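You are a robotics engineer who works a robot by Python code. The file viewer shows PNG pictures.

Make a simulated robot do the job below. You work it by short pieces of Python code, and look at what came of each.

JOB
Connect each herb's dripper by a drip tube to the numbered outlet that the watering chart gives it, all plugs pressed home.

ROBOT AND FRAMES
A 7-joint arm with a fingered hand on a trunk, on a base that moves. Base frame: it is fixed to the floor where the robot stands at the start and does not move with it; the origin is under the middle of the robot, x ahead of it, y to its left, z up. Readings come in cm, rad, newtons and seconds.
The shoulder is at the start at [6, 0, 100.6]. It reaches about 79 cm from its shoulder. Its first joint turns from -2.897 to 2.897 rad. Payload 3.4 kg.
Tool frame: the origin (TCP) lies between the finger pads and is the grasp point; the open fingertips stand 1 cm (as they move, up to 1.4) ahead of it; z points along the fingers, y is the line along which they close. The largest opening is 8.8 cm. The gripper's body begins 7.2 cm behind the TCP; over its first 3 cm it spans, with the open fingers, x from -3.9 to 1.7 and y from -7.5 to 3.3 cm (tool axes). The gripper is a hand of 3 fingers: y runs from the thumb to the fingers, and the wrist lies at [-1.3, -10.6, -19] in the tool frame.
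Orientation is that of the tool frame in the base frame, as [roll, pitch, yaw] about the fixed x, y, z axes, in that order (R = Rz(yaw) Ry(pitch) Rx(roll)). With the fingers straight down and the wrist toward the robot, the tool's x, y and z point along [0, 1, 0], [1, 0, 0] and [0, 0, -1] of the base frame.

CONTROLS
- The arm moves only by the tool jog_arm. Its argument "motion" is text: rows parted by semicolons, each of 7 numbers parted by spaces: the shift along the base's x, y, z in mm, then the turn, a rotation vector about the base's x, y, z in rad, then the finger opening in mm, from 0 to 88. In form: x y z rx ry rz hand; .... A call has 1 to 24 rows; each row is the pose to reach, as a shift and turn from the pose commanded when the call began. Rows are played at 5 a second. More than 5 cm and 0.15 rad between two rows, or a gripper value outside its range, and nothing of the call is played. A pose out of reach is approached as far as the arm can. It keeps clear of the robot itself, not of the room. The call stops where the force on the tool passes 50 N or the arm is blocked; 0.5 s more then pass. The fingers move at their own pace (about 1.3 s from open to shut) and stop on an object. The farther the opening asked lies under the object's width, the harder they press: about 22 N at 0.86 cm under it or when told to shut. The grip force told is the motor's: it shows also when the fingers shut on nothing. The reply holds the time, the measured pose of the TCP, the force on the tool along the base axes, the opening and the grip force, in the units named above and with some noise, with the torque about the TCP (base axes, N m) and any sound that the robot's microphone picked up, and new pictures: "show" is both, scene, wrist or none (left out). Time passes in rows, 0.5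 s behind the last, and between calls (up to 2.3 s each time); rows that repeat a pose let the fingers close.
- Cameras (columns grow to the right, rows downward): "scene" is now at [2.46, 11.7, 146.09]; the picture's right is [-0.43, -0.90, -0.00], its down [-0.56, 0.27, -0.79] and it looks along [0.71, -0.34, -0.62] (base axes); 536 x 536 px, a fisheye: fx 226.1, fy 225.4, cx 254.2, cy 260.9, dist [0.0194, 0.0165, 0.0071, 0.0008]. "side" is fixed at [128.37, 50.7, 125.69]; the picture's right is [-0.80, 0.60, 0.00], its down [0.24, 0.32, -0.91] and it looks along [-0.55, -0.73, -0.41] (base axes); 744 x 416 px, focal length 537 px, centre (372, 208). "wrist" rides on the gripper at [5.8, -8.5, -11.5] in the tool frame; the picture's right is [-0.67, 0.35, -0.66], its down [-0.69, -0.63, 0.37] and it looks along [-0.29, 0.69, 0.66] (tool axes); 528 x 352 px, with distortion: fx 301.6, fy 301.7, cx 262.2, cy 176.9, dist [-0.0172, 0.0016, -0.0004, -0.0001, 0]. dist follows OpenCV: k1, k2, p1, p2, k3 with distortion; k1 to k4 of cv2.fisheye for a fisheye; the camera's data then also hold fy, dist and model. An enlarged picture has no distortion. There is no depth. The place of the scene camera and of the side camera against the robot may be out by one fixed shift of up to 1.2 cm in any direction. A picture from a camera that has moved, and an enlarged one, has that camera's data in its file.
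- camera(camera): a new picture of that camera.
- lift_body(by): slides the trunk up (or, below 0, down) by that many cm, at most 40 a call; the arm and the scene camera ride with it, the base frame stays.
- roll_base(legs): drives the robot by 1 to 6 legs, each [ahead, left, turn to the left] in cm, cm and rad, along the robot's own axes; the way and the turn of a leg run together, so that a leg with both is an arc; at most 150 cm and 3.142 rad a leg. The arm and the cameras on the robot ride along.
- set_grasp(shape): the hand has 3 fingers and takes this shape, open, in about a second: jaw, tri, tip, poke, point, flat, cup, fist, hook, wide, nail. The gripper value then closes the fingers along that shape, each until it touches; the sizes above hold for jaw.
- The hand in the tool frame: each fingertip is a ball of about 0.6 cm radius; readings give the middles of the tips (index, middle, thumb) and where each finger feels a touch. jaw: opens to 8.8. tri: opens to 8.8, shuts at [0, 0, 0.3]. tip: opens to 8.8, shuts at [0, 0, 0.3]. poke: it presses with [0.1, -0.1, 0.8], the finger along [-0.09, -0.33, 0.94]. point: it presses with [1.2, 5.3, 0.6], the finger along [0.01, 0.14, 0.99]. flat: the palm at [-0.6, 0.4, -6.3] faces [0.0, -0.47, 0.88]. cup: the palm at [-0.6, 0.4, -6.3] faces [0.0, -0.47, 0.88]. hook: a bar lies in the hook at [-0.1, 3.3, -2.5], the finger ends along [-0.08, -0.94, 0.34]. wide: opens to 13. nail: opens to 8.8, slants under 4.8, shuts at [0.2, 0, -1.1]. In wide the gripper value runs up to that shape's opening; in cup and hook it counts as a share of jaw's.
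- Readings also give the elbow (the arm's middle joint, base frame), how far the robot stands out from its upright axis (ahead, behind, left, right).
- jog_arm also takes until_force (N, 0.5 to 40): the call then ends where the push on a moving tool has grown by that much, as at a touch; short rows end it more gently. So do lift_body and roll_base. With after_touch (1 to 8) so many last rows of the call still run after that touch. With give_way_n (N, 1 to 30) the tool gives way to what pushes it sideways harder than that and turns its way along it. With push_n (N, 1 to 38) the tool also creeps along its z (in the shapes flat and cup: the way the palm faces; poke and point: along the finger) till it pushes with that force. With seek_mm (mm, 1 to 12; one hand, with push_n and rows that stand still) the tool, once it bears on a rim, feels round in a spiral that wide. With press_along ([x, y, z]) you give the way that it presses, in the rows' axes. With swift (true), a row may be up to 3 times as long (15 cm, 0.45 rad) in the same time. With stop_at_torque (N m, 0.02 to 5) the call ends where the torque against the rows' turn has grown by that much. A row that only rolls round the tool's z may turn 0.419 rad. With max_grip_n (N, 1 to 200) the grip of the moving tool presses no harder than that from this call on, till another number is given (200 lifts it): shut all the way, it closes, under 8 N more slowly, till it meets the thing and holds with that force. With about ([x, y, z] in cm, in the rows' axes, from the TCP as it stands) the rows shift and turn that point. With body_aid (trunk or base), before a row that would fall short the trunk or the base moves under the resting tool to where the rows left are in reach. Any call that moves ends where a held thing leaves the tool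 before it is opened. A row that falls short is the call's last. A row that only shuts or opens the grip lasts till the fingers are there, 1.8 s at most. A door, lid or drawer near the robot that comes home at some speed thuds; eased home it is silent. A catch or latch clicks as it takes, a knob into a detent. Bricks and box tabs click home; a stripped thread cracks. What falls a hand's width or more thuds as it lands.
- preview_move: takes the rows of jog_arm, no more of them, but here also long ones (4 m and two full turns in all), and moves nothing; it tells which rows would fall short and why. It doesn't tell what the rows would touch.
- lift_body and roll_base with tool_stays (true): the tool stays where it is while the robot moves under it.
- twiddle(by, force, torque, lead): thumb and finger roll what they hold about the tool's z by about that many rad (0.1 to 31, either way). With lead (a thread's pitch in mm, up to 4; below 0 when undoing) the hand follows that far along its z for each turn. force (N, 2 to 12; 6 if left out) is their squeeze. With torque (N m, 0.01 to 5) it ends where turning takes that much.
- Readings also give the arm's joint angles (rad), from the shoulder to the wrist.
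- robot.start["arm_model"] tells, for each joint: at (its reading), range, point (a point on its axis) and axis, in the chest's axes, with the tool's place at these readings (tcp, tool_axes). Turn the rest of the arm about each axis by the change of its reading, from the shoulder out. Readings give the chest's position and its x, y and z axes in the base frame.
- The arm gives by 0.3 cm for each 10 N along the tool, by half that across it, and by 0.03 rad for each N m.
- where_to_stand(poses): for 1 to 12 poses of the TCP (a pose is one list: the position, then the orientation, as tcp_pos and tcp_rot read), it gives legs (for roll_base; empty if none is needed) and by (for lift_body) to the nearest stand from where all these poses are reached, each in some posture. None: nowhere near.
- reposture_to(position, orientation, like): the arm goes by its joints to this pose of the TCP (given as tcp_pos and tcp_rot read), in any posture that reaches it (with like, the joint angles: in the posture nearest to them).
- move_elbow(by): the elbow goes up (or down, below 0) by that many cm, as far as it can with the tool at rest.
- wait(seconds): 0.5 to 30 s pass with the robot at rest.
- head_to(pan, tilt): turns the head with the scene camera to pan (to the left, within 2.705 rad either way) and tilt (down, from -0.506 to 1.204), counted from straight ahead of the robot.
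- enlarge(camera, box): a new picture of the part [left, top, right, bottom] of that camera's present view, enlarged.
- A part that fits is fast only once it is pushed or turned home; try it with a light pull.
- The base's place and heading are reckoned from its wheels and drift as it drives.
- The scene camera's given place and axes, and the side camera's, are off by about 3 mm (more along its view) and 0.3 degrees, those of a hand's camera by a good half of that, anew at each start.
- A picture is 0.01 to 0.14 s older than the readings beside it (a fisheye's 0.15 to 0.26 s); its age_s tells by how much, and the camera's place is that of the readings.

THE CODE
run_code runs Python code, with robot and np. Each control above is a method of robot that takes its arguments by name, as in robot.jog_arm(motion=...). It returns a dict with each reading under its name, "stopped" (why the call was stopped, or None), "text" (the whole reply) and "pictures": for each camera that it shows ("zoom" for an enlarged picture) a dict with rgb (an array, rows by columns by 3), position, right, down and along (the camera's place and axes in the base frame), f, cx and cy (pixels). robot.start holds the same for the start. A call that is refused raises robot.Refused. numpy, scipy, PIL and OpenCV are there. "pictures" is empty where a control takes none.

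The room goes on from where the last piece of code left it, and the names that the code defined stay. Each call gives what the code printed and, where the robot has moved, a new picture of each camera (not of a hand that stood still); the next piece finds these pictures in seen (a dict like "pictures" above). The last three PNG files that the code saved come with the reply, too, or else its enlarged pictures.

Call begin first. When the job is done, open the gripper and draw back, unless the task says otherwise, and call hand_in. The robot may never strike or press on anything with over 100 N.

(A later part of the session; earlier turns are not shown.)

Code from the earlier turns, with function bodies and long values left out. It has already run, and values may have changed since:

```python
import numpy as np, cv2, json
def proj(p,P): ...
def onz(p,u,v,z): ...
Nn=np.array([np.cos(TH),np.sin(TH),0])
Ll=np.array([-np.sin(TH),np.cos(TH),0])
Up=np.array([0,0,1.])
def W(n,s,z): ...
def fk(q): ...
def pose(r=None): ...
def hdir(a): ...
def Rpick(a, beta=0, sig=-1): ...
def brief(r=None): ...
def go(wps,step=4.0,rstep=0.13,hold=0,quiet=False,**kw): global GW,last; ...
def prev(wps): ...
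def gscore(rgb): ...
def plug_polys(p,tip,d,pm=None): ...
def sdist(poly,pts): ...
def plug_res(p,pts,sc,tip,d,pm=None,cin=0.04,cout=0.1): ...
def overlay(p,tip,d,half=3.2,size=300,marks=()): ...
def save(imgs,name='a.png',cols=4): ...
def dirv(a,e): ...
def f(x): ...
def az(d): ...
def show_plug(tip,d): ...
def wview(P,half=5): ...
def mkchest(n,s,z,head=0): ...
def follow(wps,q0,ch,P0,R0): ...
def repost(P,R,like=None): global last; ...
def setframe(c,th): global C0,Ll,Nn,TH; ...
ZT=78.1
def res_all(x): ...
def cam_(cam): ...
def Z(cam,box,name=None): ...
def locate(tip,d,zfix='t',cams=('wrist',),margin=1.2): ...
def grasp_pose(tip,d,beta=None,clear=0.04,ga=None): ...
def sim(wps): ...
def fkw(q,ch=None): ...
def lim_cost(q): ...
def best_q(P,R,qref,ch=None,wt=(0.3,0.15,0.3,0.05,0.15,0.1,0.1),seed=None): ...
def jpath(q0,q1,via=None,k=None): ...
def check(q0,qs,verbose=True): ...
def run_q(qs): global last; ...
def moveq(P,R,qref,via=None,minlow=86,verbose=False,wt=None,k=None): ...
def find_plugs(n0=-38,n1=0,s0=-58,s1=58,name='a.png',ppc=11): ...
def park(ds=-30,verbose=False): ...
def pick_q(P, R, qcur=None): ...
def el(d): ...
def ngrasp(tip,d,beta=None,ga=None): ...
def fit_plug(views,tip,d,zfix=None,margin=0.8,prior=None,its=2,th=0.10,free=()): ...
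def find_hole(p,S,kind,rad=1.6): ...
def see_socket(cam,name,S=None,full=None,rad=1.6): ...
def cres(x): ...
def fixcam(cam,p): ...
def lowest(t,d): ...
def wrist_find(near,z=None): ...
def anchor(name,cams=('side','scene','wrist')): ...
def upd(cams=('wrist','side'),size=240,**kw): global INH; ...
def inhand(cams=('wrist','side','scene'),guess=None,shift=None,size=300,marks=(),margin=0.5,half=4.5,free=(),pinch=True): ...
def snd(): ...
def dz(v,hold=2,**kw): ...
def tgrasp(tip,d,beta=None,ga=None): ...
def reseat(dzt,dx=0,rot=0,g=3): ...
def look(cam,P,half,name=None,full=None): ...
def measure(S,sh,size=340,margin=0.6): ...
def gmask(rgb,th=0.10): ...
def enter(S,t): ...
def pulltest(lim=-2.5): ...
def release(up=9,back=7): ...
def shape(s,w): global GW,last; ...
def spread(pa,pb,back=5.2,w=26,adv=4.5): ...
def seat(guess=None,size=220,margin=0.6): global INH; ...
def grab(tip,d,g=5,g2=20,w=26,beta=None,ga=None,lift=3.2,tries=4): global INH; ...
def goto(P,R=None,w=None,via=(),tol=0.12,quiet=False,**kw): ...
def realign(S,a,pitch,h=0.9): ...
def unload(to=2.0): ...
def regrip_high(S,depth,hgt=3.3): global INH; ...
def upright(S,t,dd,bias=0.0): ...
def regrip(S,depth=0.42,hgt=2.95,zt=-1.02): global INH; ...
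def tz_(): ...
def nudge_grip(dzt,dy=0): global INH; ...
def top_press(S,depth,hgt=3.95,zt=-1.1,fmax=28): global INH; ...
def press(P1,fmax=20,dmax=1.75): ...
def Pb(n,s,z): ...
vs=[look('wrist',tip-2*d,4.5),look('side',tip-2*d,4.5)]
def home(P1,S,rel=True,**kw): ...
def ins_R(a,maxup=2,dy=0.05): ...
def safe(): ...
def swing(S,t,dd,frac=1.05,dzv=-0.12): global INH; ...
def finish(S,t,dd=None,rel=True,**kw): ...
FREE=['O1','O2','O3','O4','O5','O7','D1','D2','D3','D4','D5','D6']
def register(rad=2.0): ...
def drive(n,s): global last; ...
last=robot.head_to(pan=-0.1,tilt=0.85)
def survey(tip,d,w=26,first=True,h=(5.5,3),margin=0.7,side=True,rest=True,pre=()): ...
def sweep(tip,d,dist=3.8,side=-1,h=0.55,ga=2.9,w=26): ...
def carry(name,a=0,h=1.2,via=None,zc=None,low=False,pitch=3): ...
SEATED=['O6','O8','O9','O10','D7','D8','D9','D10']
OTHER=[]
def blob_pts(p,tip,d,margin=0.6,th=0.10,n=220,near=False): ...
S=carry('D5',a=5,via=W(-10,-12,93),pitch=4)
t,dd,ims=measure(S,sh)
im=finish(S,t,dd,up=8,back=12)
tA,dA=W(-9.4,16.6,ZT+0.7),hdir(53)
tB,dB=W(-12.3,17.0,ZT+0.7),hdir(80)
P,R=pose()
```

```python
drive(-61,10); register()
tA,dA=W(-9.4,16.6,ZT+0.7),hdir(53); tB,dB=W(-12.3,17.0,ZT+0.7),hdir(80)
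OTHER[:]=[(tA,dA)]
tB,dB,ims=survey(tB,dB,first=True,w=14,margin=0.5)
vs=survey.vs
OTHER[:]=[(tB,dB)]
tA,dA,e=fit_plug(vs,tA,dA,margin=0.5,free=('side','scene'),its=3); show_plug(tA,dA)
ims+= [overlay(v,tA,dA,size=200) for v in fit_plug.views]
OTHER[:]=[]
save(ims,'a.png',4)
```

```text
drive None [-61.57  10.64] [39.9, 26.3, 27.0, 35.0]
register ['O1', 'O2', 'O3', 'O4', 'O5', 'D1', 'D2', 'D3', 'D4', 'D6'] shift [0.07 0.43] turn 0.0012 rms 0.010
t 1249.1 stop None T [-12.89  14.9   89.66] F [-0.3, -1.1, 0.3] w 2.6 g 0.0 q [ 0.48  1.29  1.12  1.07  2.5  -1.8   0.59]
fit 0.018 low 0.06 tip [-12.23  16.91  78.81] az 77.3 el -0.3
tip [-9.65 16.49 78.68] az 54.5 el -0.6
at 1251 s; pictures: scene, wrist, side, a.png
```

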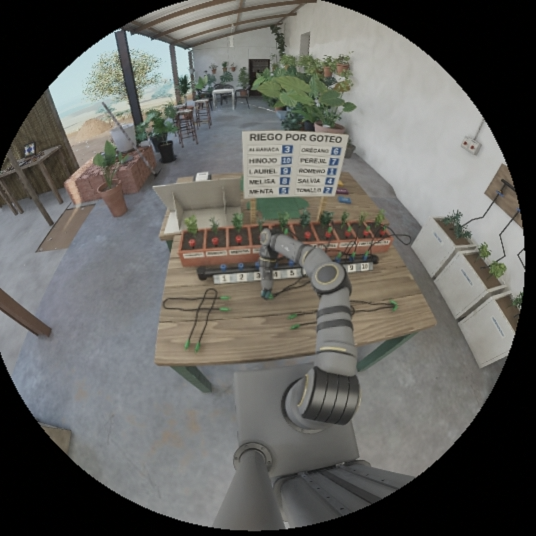

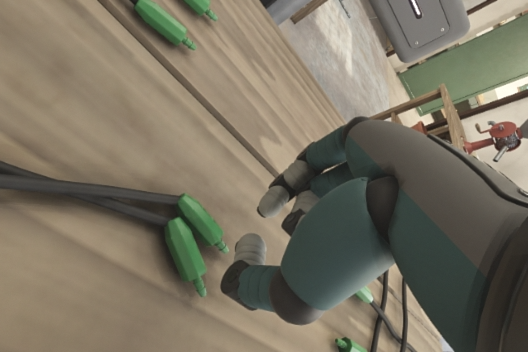

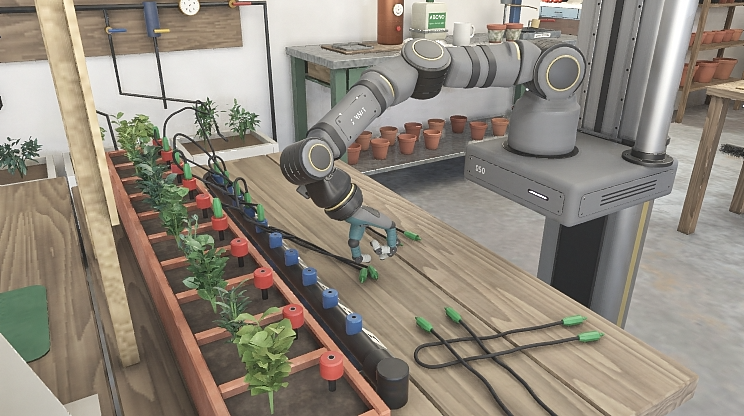

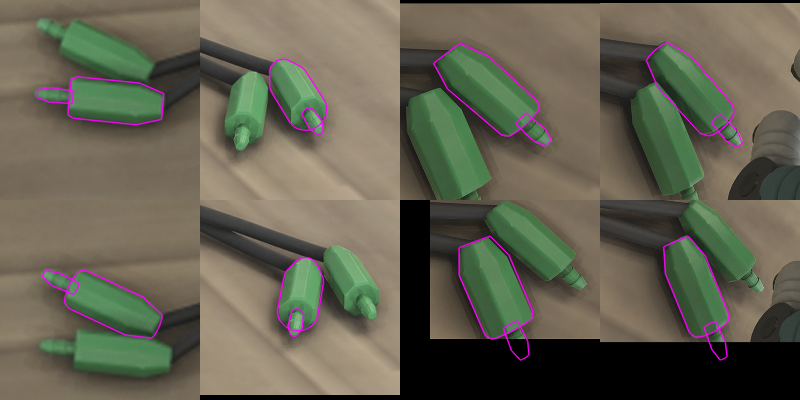

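```python
def barb_drag(tip,d,to,daz=0,w=10,g=5):
    dd=d*[1,1,0]/np.linalg.norm(d[:2]); R=Rpick(az(dd),0); P=tip-0.3*dd-R@np.array([0.25,-0.1,0]); P[2]=ZT-0.4
    goto(P+2.2*Up,R,w,quiet=True); safe()
    go([(P+0.6*Up,R,w),(P-0.7*Up,R,w)],step=0.3,until_force=2.5,quiet=True); print('z',pose()[0][2]-P[2],last.get('touch'))
    go([(pose()[0]+0.05*Up,None,0)],hold=4,max_grip_n=g,quiet=True); print(last['width'],last.get('touch'))
    im=look('wrist',tip-dd,4.5)['rgb']
    P=pose()[0]; mv=(to-tip)*[1,1,0]; R2=Rpick(az(dd)+daz,0)
    go([(P+0.25*Up+0.1*mv,R,0),(P+0.25*Up+mv,R2,0),(P+0.05*Up+mv,R2,0)],step=0.8,hold=1,until_force=5)
    go([(None,None,20)],hold=3,quiet=True); go([(pose()[0]+4*Up,None,26)],quiet=True,hold=1)
    return [im,look('wrist',to-2*dd,7)['rgb']]
ims=barb_drag(tB,dB,W(-18,18.5,0),daz=25); save(ims,'a.png',2)
```

```text
z 0.030000000000015348 None
0.1 [[0.39, 0.05, -0.81], None, [0.21, -0.22, -0.78]]
t 1261.2 stop None T [-18.19  18.5   77.98] F [0.3, -0.7, 0.4] w 0.03 g 5.0 q [ 0.33  1.41  0.96  1.28  2.28 -1.62  0.5 ] touch: [[0.18, 0.11, -0.8], -, [0.2, -0.34, -0.76]]
at 1264 s; pictures: scene, wrist, side, a.png
```

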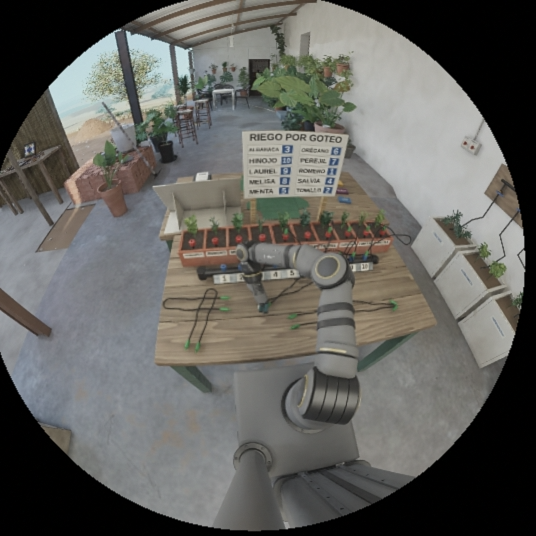

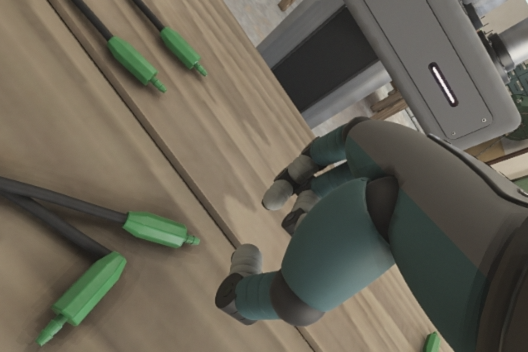

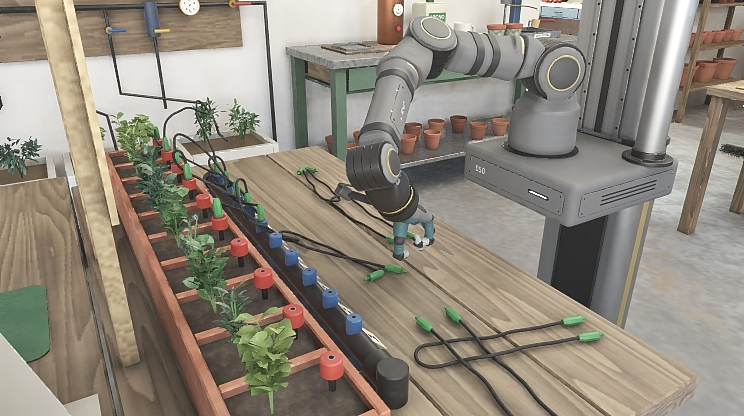

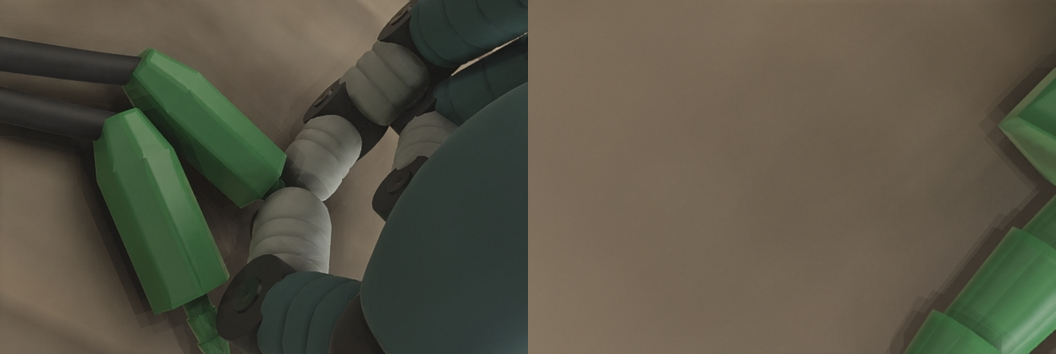

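```python
w=cam_('wrist')
for px in ((200,241),(125,220),(40,342),(120,253)):
    print(px,onz(w,px[0],px[1],ZT+0.7))
```

```text
(200, 241) [75.64 -9.88 78.8 ]
(125, 220) [ 77.79 -13.41  78.8 ]
(40, 342) [ 83.14 -12.17  78.8 ]
(120, 253) [ 79.02 -12.46  78.8 ]
at 1264 s; pictures: none, as the robot has not moved
```

```python
def from_px(cam,tp,rp,z=None):
    a=onz(cam,*tp,z or ZT+0.7); b=onz(cam,*rp,z or ZT+0.7); a=np.r_[a[:2],ZT+0.7]; b=np.r_[b[:2],ZT+0.7]; return a,(a-b)/np.linalg.norm(a-b)
tB,dB=from_px(w,(200,241),(125,220)); tA,dA=from_px(w,(40,342),(120,253))
show_plug(tA,dA); show_plug(tB,dB)
a=look('side',tB-2*dB,8)['rgb']; save([a],'a.png')
```

```text
tip [-10.31  16.11  78.8 ] az 10.1 el 0.0
tip [-18.01  17.59  78.8 ] az 127.4 el 0.0
at 1264 s; pictures: a.png
```

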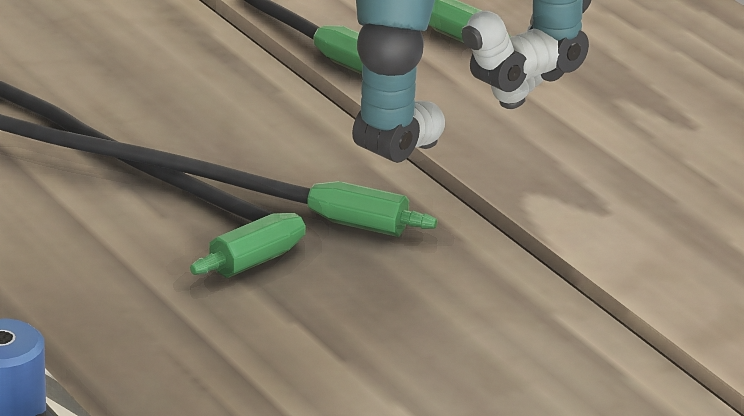

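```python
OTHER[:]=[(tA,dA)]
P,R=tgrasp(tB,dB); print(prev([(P+5.5*Up+4*R[:,1]-5*R[:,0],R,22),(P,R,22)])[:150])
tB,dB,ims=survey(tB,dB,first=False,w=22,margin=0.5)
ims+=grab(tB,dB,w=22,beta=8,ga=2.5)
OTHER[:]=[]
save(ims,'a.png',4)
```

```text
every row is in reach
fingertips at the last pose, as now bent (base frame): [[75.3, -13.2, 78.7], [76.9, -11.6, 81.8], [78.6, -11.2, 78.9]]
fit 0.021 low -0.15 tip [-17.84  17.68  78.6 ] az 125.7 el -0.0
down True [-0.16  0.17 -0.14] [0.4, -1.0, 1.2] [[0.49, 1.49, -0.34], None, None]
seat z -1.12 tipx -2.22 beta 5.8 fit 0.028 w 0.86 g 3.1 touch z [-0.96, None, -1.26]
seat z -1.30 tipx -2.17 beta 4.3 fit 0.031 w 0.56 g 20.2 touch z [-1.17, None, -1.12]
at 1275 s; pictures: scene, wrist, side, a.png
```

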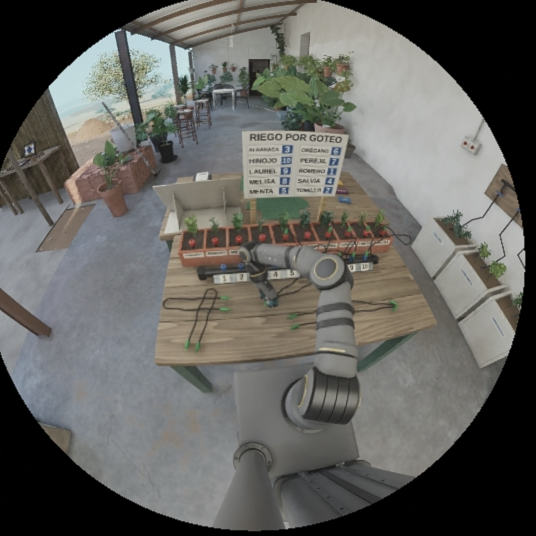

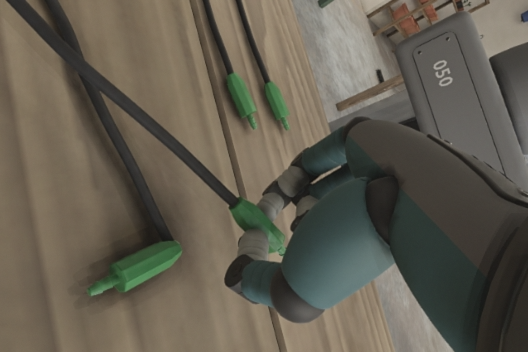

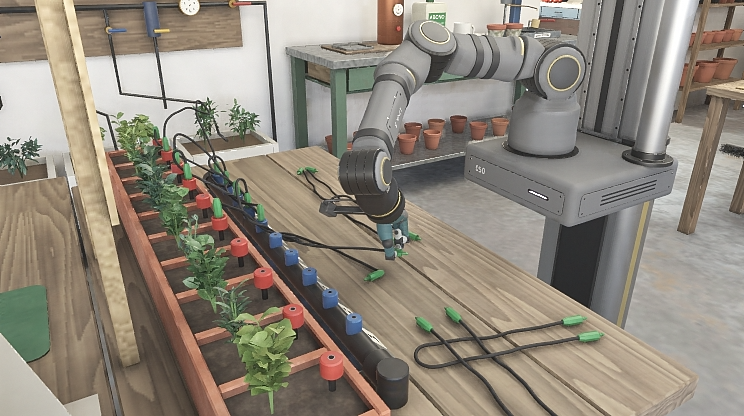

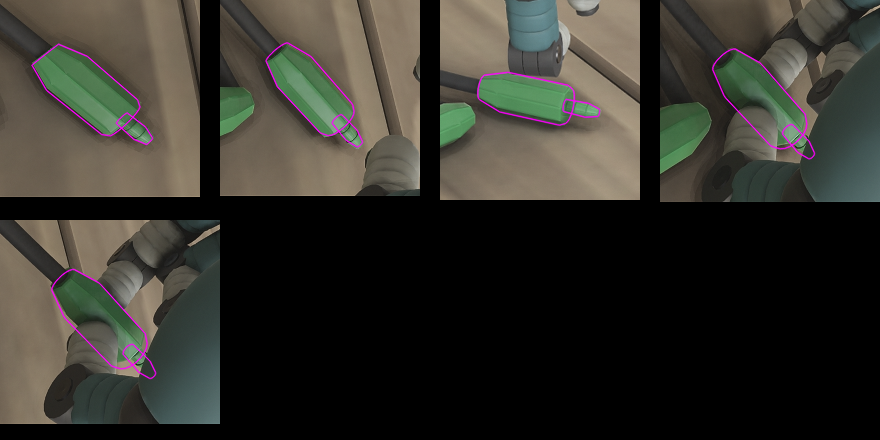

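```python
S=carry('O4',a=5,pitch=4)
sh={}
t,dd,ims=measure(S,sh); save(ims,'a.png',3)
```

```text
t 1283.2 stop None T [ 1.36 10.55 87.65] F [0.6, -0.1, 0.3] w 0.57 g 19.8 q [ 0.11  1.23  0.39  1.68  0.54 -1.52  1.05] touch: [[0.31, 0.47, -1.1], -, [0.29, -0.78, -1.06]]
inhand 0.027 ['wrist', 'side', 'scene'] tip_tool [-1.89 -0.25 -1.13] d_tool [-0.99 -0.03  0.11] T [ 0.1  10.59 85.83] d [ 0.04 -0.02 -1.  ]
   beta 6.2 at pinch [ 0.25 -0.19 -1.36] w 0.57 g 19.8 [[0.3, 0.6, -1.12], [0.32, -1.16, -0.98]]
   tip-hole [0.1  0.13 1.48]
at 1283 s; pictures: scene, wrist, side, a.png
```

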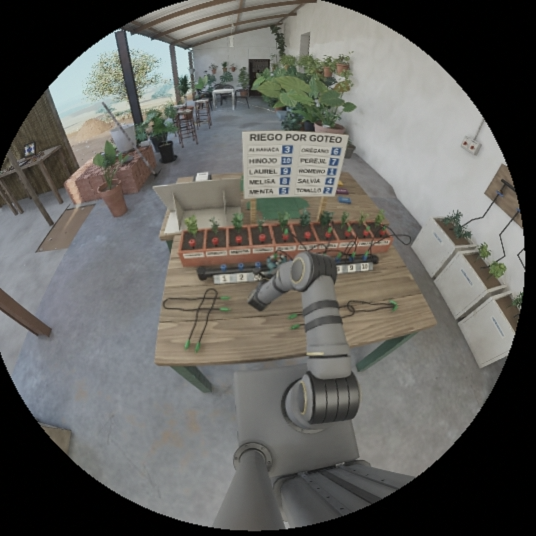

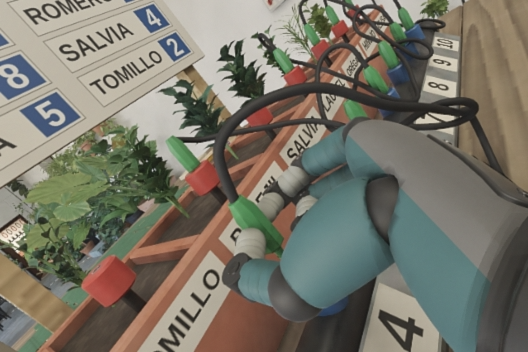

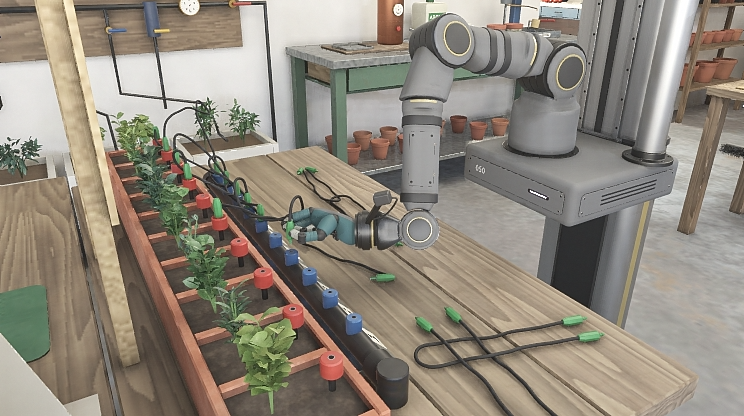

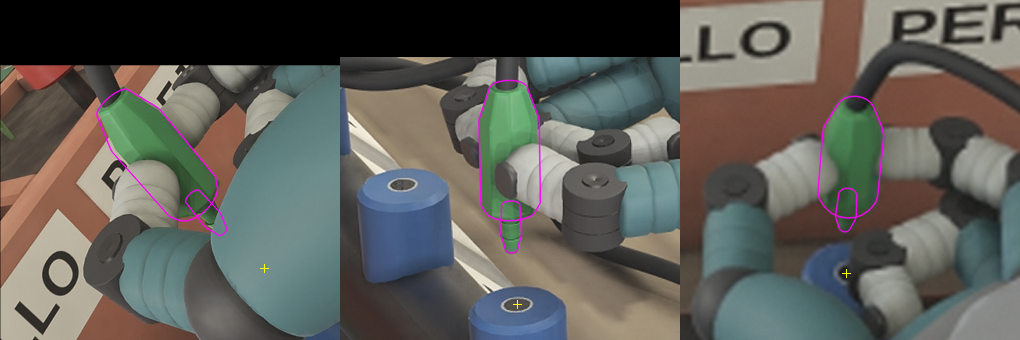

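```python
im=finish(S,t,dd,up=9,back=9)
SEATED.append('O4'); FREE.remove('O4')
go([(W(-13,10,101),None,26)],until_force=5); park()
PL=find_plugs(s0=-45,s1=45,ppc=14,name='a.png'); save([im,look('scene',W(0,3,85),13)['rgb']],'b.png',2)
```

```text
entered depth 0.47 xy [-0.2  -0.08] [0.8, 2.0, -0.9] 0.42 [[0.29, 0.4, -1.03], None, [0.25, -0.8, -1.09]] stopped in row 9: the force on the tool 
press 0.50:3.7 0.61:7.2 0.84:10.1 1.14:8.2heard: snap 1.27:10.0 1.34:14.9 F [0.52, 1.38, 14.89] 0.54 None
pull 85.03:7.5 85.08:1.3 85.20:-2.5
t 1301.1 stop None T [-7.92  9.66 94.11] F [0.2, 0.3, -0.2] w 2.57 g 0.1 q [ 0.2   0.91  0.45  2.19  0.62 -1.68  1.15]
t 1305.0 stop None T [-12.99   9.68 101.03] F [-0.1, -0.9, -0.6] w 2.57 g 0.1 q [ 0.27  0.58  0.59  2.48  0.77 -1.65  1.16]
t 1311.7 stop None T [-32.11 -19.93 100.95] F [0.0, -0.7, 0.1] w 2.57 g 0.0 q [ 1.73  0.27  1.26  2.14  1.89 -1.11 -1.89]
0:(-11.6,29.1,-95,A5.0) 1:(-11.2,16.1,-23,A4.5) 2:(-16.9,29.5,-100,A5.0) 3:(-26.3,-37.3,167,A10.5) 4:(-22.7,9.2,106,A4.8) 5:(-27.0,9.1,105,A4.7) 6:(-33.3,42.4,165,A4.4)
at 1312 s; pictures: scene, wrist, side, a.png, b.png
```

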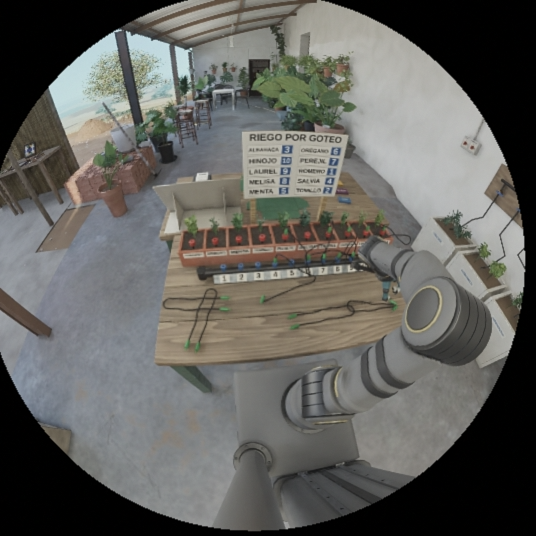

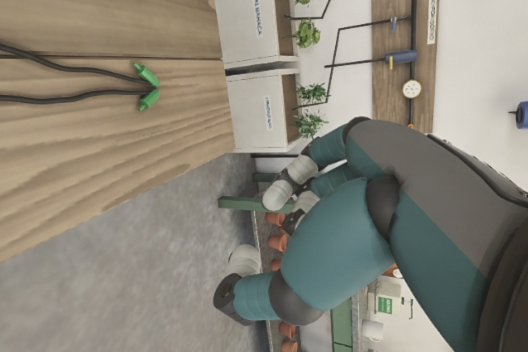

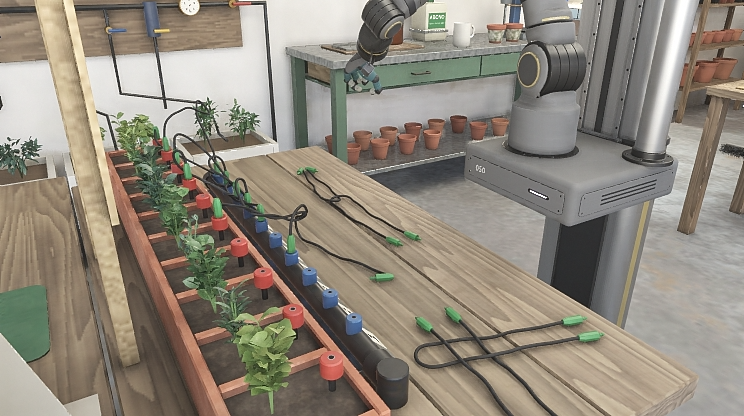

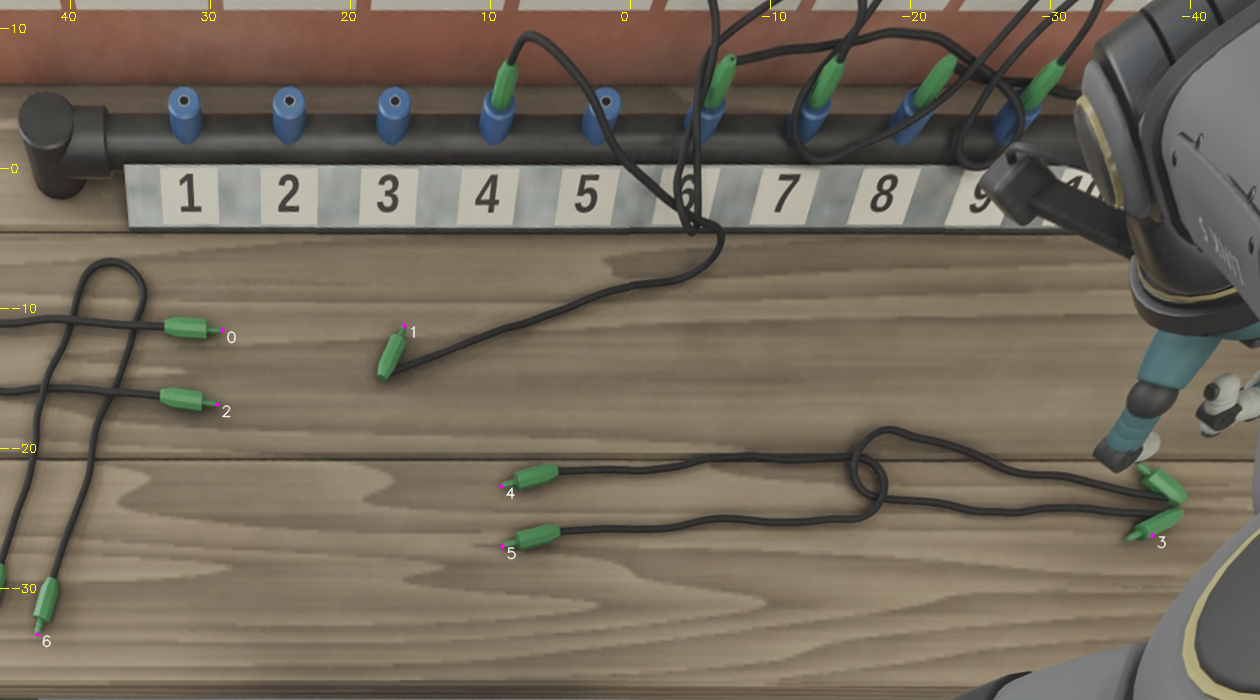

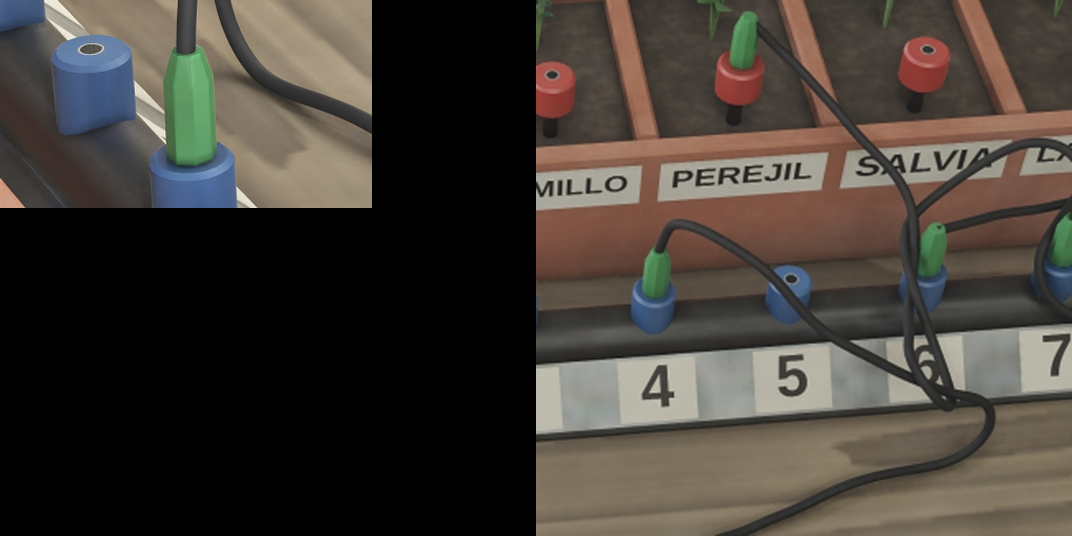

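```python
tA,dA=PL[1]
for a in (-23,20,60,100,157,200,240,280):
    P=W(-13,18,77.7); r=pick_q(P,Rpick(a,0)); print(a,r)
```

```text
-23 (array([ 0.73,  1.11,  0.78,  1.79, -0.11,  0.33, -1.41]), 0.01061212641810751)
20 (array([ 0.57,  1.29,  0.81,  1.37, -0.25,  0.99, -1.89]), 0.01879171192738404)
60 (array([ 0.33,  1.43,  0.83,  0.99, -0.46,  1.48, -2.33]), 0.032129482844508485)
100 (array([ 0.13,  1.47,  0.8 ,  0.85,  2.42, -1.71,  0.31]), 0.23251394933508665)
157 (array([ 0.05,  1.26,  0.68,  1.27,  2.07, -1.52, -0.27]), 0.03274879514518909)
200 (array([ 0.35,  1.33,  1.  ,  1.71,  1.37, -1.51, -0.57]), 0.014277563451865986)
240 (array([ 0.54,  1.21,  0.96,  2.01,  1.  , -1.17, -0.94]), 0.008470544942393595)
280 (array([ 0.63,  1.01,  0.78,  2.1 ,  0.66, -0.56, -1.22]), 0.01373199962664915)
at 1312 s; pictures: none, as the robot has not moved
```

```python
def survey2(tip,d,ah,w=12,first=True,margin=0.6):
    R=Rpick(ah,0); c=tip-2*d; P=tip-0.3*d; P=np.r_[P[:2],ZT-0.4]; vs=[]
    if first:
        vs.append(look('scene',c,5.5)); u=proj(cam_('side'),c)
        if 30<u[0]<720 and u[1]<400: vs.append(look('side',c,4.5))
        q,cst=pick_q(P,R); moveq(P+12*Up,R,q)
    Pc=np.r_[c[:2],ZT-0.4]
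    for Q in (Pc+5.5*Up+4*R[:,1]-5*R[:,0],Pc+3*Up-0.5*R[:,1]-1.5*R[:,0]):
        go([(Q,R,w)],hold=2,quiet=True); safe(); vs.append(look('wrist',c,4.5))
    t,dd,e=fit_plug(vs,tip,d,margin=margin,free=('side','scene'),its=3); print('fit %.3f'%e,end=' '); show_plug(t,dd); survey.vs=vs
    return t,dd,[overlay(v,t,dd,size=200) for v in fit_plug.views]
tA,dA,ims=survey2(tA,dA,157); save(ims,'a.png',4)
```

```text
t 1316.7 stop None T [-11.57  16.24  89.58] F [0.4, -0.3, -0.3] w 2.57 g 0.1 q [-0.03  0.92  0.48  1.31  2.35 -1.57 -0.5 ]
fit 0.015 tip [-11.01  16.35  78.95] az -22.7 el 0.4
at 1319 s; pictures: scene, wrist, side, a.png
```

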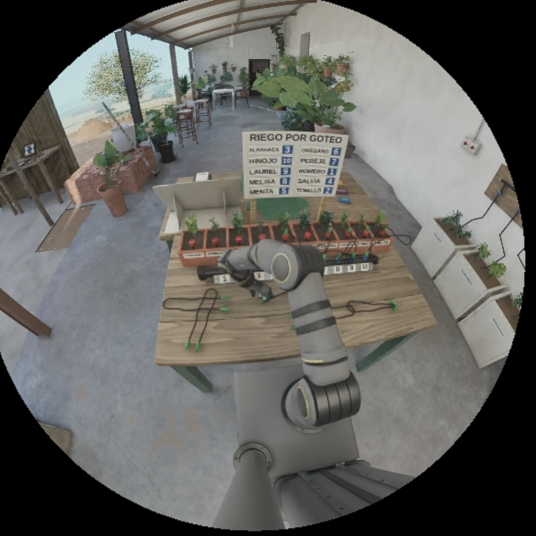

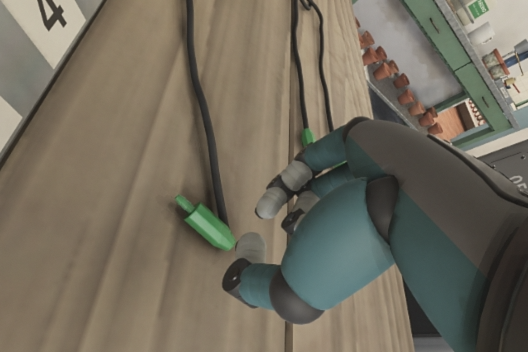

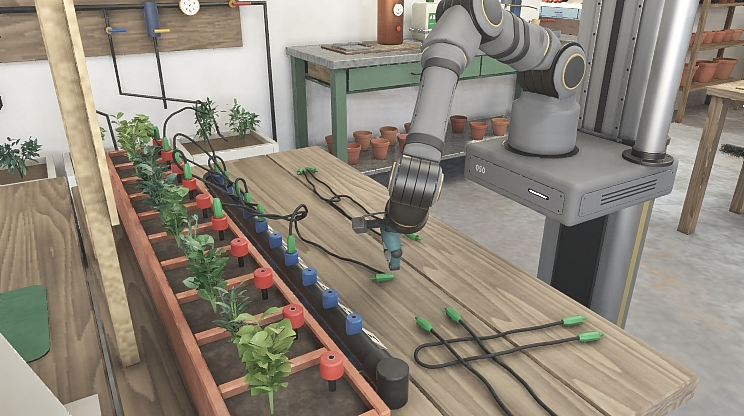

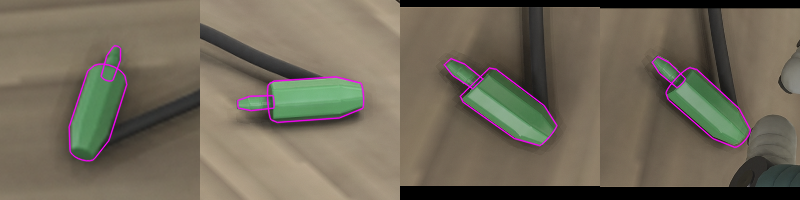

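```python
def barb_turn(tip,d,flip,turn,shift=(0,0),w=10,g=5):
    a0=az(d); ah=a0+(180 if flip else 0); dd=hdir(a0); off=np.array([0.25,-0.1,0])
    R=Rpick(ah,0); P=tip-0.3*dd-R@off; P[2]=ZT-0.4; rear=tip-4*dd
    wps=[]
    for f in np.linspace(0,1,max(3,int(abs(turn)/15)+1))[1:]:
        Rk=Rpick(ah+f*turn,0); Q=rear+3.7*hdir(a0+f*turn)+f*(shift[0]*Nn+shift[1]*Ll)-Rk@off; Q[2]=ZT-0.1; wps.append((Q,Rk,0))
    txt=prev([(P,R,w)]+wps)
    if 'every row' not in txt: raise RuntimeError(txt[:300])
    goto(P+2.2*Up,R,w,quiet=True); safe()
    go([(P+0.6*Up,R,w),(P-0.7*Up,R,w)],step=0.3,until_force=2.5,quiet=True); print('z',pose()[0][2]-P[2],last.get('touch'))
    go([(pose()[0]+0.05*Up,None,0)],hold=4,max_grip_n=g,quiet=True); print(last['width'],last.get('touch'))
    im=look('wrist',tip-dd,4.5)['rgb']
    go(wps,step=0.8,rstep=0.13,hold=1,until_force=5); 
    go([(pose()[0]-0.2*Up,None,20)],hold=3,quiet=True); go([(pose()[0]+5*Up,None,26)],quiet=True,hold=1)
    d2=hdir(a0+turn); t2=rear+4*d2+shift[0]*Nn+shift[1]*Ll
    return t2,d2,[im,cam_('wrist')['rgb']]
tA,dA,ims=barb_turn(tA,dA,True,135,shift=(0,0.5)); save(ims,'a.png',2)
```

```text
z -0.10999999999998522 [[0.53, 0.73, -0.39], None, None]
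0.17 [[0.29, 0.18, -1.1], None, [0.32, -0.3, -1.16]]
t 1331.5 stop None T [-15.92  21.69  78.08] F [0.2, 0.3, 0.3] w 0.16 g 4.9 q [ 0.25  0.79  0.45  2.18  0.19 -0.39 -0.62] touch: [[0.28, 0.19, -1.1], -, [0.26, -0.29, -1.14]]
at 1334 s; pictures: scene, wrist, side, a.png
```

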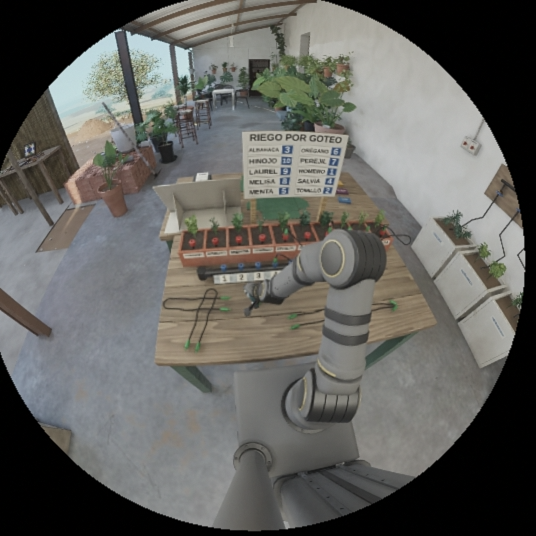

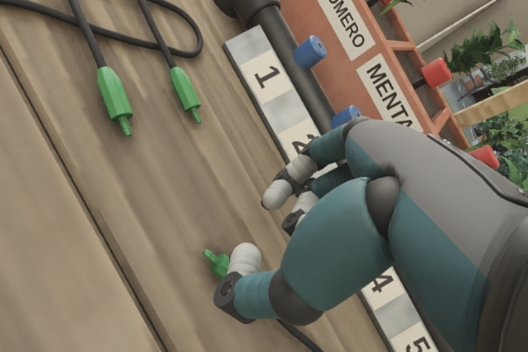

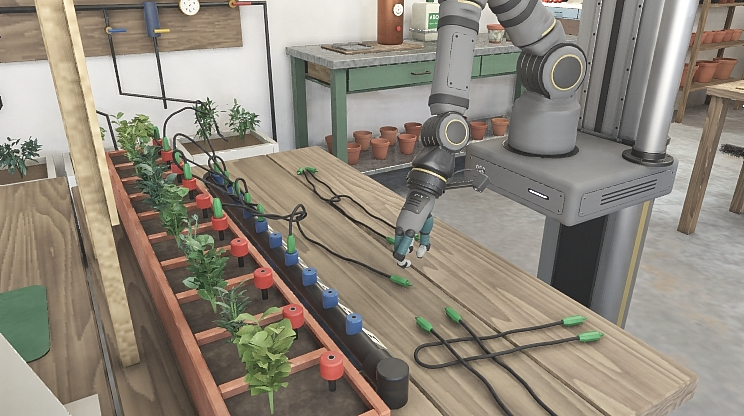

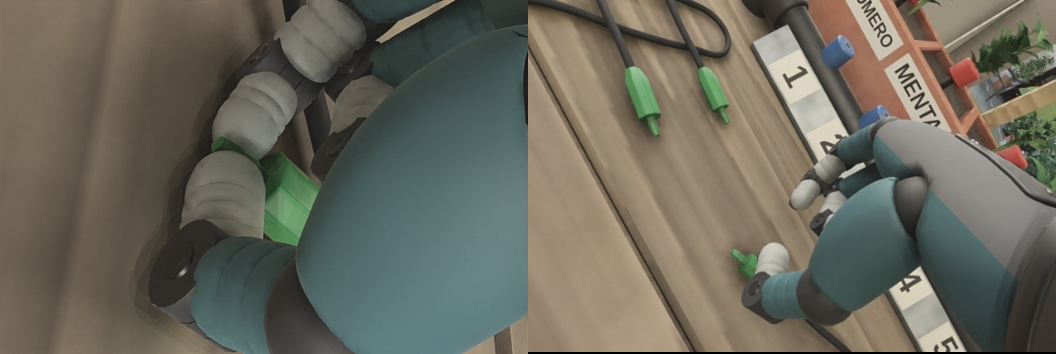

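```python
def repick(tip,d,w=26,beta=8,ga=2.55):
    P0,R0=pose()
    if P0[2]<89: go([(np.r_[P0[:2],90],R0,w)],quiet=True); safe()
    v=look('side',tip-2*d,4.5) if 30<proj(cam_('side'),tip)[0]<720 and proj(cam_('side'),tip)[1]<400 else None
    P,R=tgrasp(tip,d); q,c=pick_q(P,R); moveq(P+12*Up,R,q)
    tip,d,ims=survey(tip,d,first=False,w=w,margin=0.9)
    return tip,d,ims
tA,dA,ims=repick(tA,dA)
if survey.err<0.03: ims+=grab(tA,dA,beta=8,ga=2.55)
save(ims,'a.png',4)
```

```text
t 1340.8 stop None T [-15.5   19.63  89.77] F [-0.3, -0.5, -0.3] w 2.52 g 0.0 q [ 0.25  1.16  0.93  1.17  2.51 -1.82  0.21]
fit 0.026 low -0.17 tip [-16.13  21.61  78.58] az 112.9 el 0.0
down True [-0.1   0.07 -0.15] [0.8, -0.2, 1.6] [[0.45, 1.66, -0.34], None, None]
seat z -0.93 tipx -2.18 beta 7.5 fit 0.027 w 0.71 g 3.0 touch z [-0.86, None, -1.11]
seat z -1.02 tipx -2.07 beta 7.0 fit 0.029 w 0.61 g 20.6 touch z [-1.14, None, -1.23]
at 1352 s; pictures: scene, wrist, side, a.png
```

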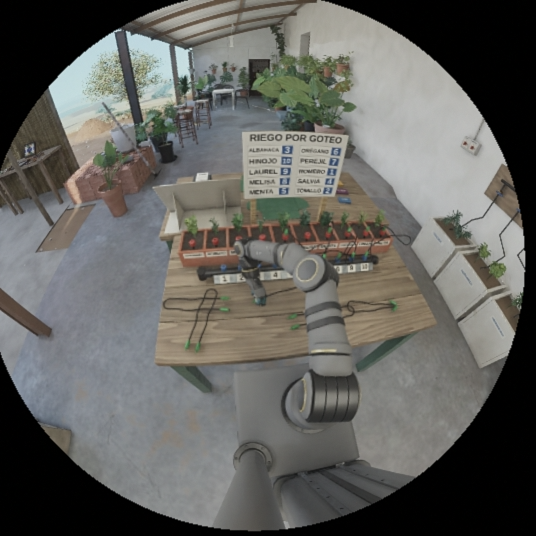

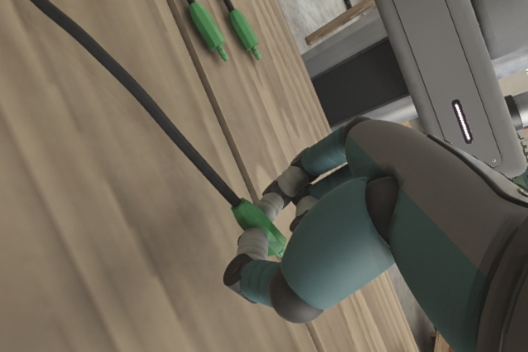

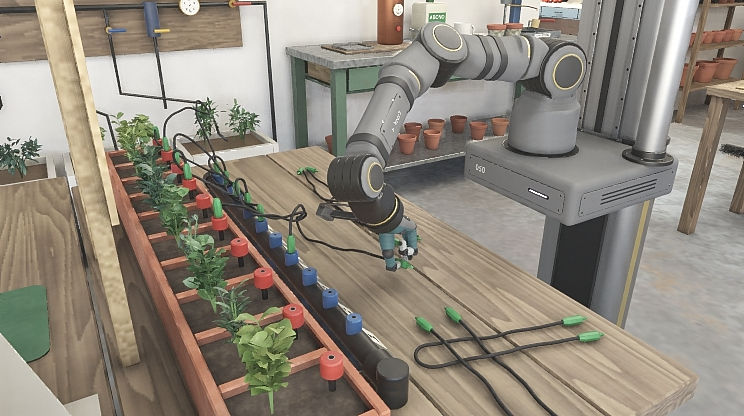

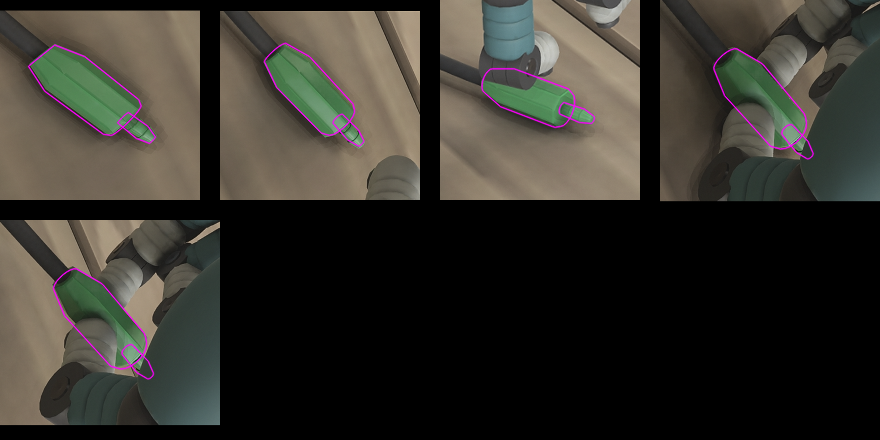

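```python
S=carry('D6',a=-10,via=W(-13,10,94),pitch=6)
sh={}
t,dd,ims=measure(S,sh); save(ims,'a.png',3)
```

```text
t 1360.3 stop None T [10.37 -5.25 93.83] F [-0.4, 0.0, -0.3] w 0.45 g 20.0 q [ 0.23  1.23  0.3   1.21  0.77 -1.14  0.76] touch: [[0.35, 0.34, -1.05], -, [0.19, -0.75, -1.18]]
inhand 0.036 ['wrist', 'side', 'scene'] tip_tool [-2.06 -0.39 -0.99] d_tool [-1.   -0.04  0.08] T [ 9.21 -4.76 91.89] d [-0.05 -0.   -1.  ]
   beta 4.5 at pinch [ 0.25 -0.29 -1.17] w 0.45 g 20.0 [[0.28, 0.71, -0.96], [0.21, -1.11, -1.26]]
   tip-hole [-0.22  0.12  1.25]
at 1361 s; pictures: scene, wrist, side, a.png
```

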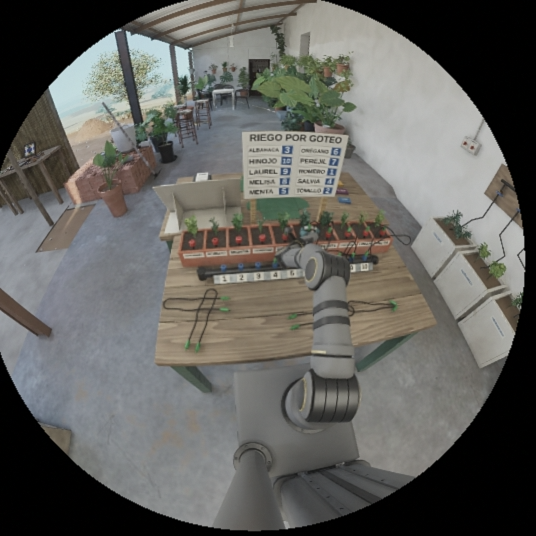

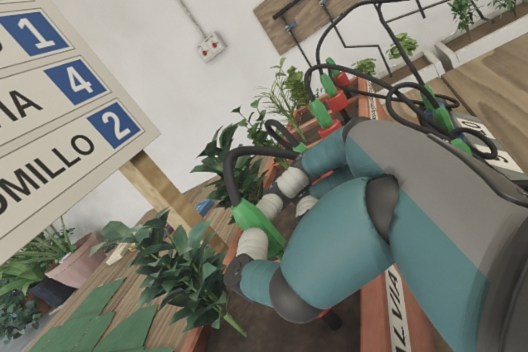

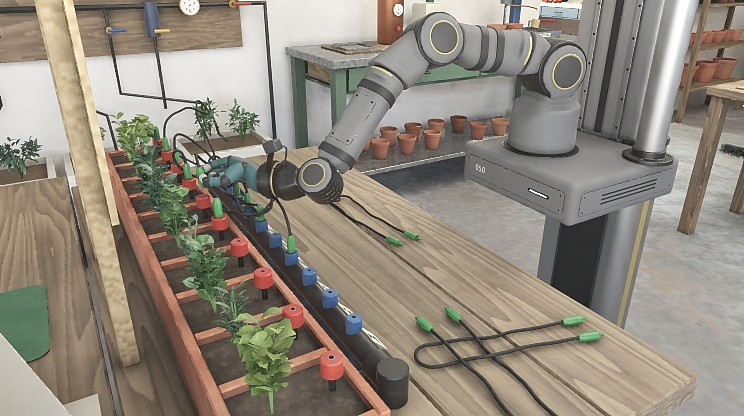

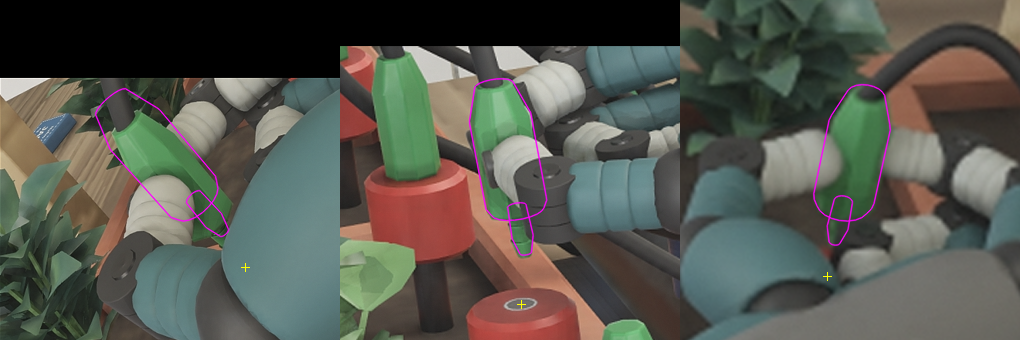

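```python
im=finish(S,t,dd,up=8,back=12)
SEATED.append('D6'); FREE.remove('D6')
go([(W(-13,2,103),None,26)],until_force=5); park()
PL=find_plugs(s0=-45,s1=45,ppc=14,name='a.png'); save([im,look('scene',W(0,0,86),13)['rgb'],look('side',W(0,2,86),9)['rgb']],'b.png',2)
```

```text
entered depth 0.42 xy [-0.03  0.05] [0.1, 0.1, 1.1] 0.43 [[0.35, 0.45, -1.05], None, [0.13, -0.63, -1.11]] stopped in row 8: the force on the tool 
press 0.47:3.4 0.72:6.3 0.67:8.6 0.97:10.3 1.24:9.5heard: snap 1.12:13.1 F [-0.38, -0.9, 13.1] 0.45 None
pull 91.40:6.8 91.63:-0.2 91.68:-3.6
t 1378.5 stop stopped in row 7: the force on the tool changed by as much as was asked; the commanded pose now lies on the row's line, as far along as the tool got T [ 6.96 -4.69 94.77] F [1.5, 0.0, -0.2] w 2.71 g 0.0 q [ 0.25  1.1   0.3   1.45  0.75 -1.22  0.86]
t 1380.0 stop stopped in row 1: the force on the tool changed by as much as was asked; the commanded pose now lies on the row's line, as far along as the tool got T [ 5.95 -4.29 95.29] F [1.9, 0.7, -1.1] w 2.63 g 0.1 q [ 0.26  1.05  0.3   1.53  0.75 -1.24  0.87]
t 1385.9 stop None T [-32.25 -19.83 100.87] F [0.4, 0.7, -0.2] w 2.55 g 0.0 q [ 1.73  0.28  1.25  2.14  1.88 -1.11 -1.87]
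0:(-11.6,-29.7,-135,A5.9) 1:(-11.6,29.1,-95,A5.0) 2:(-16.9,29.4,-99,A5.0) 3:(-22.7,9.2,106,A4.8) 4:(-26.3,-37.3,166,A10.5) 5:(-27.0,9.1,105,A4.7) 6:(-33.4,42.3,165,A4.5)
at 1386 s; pictures: scene, wrist, side, a.png, b.png
```

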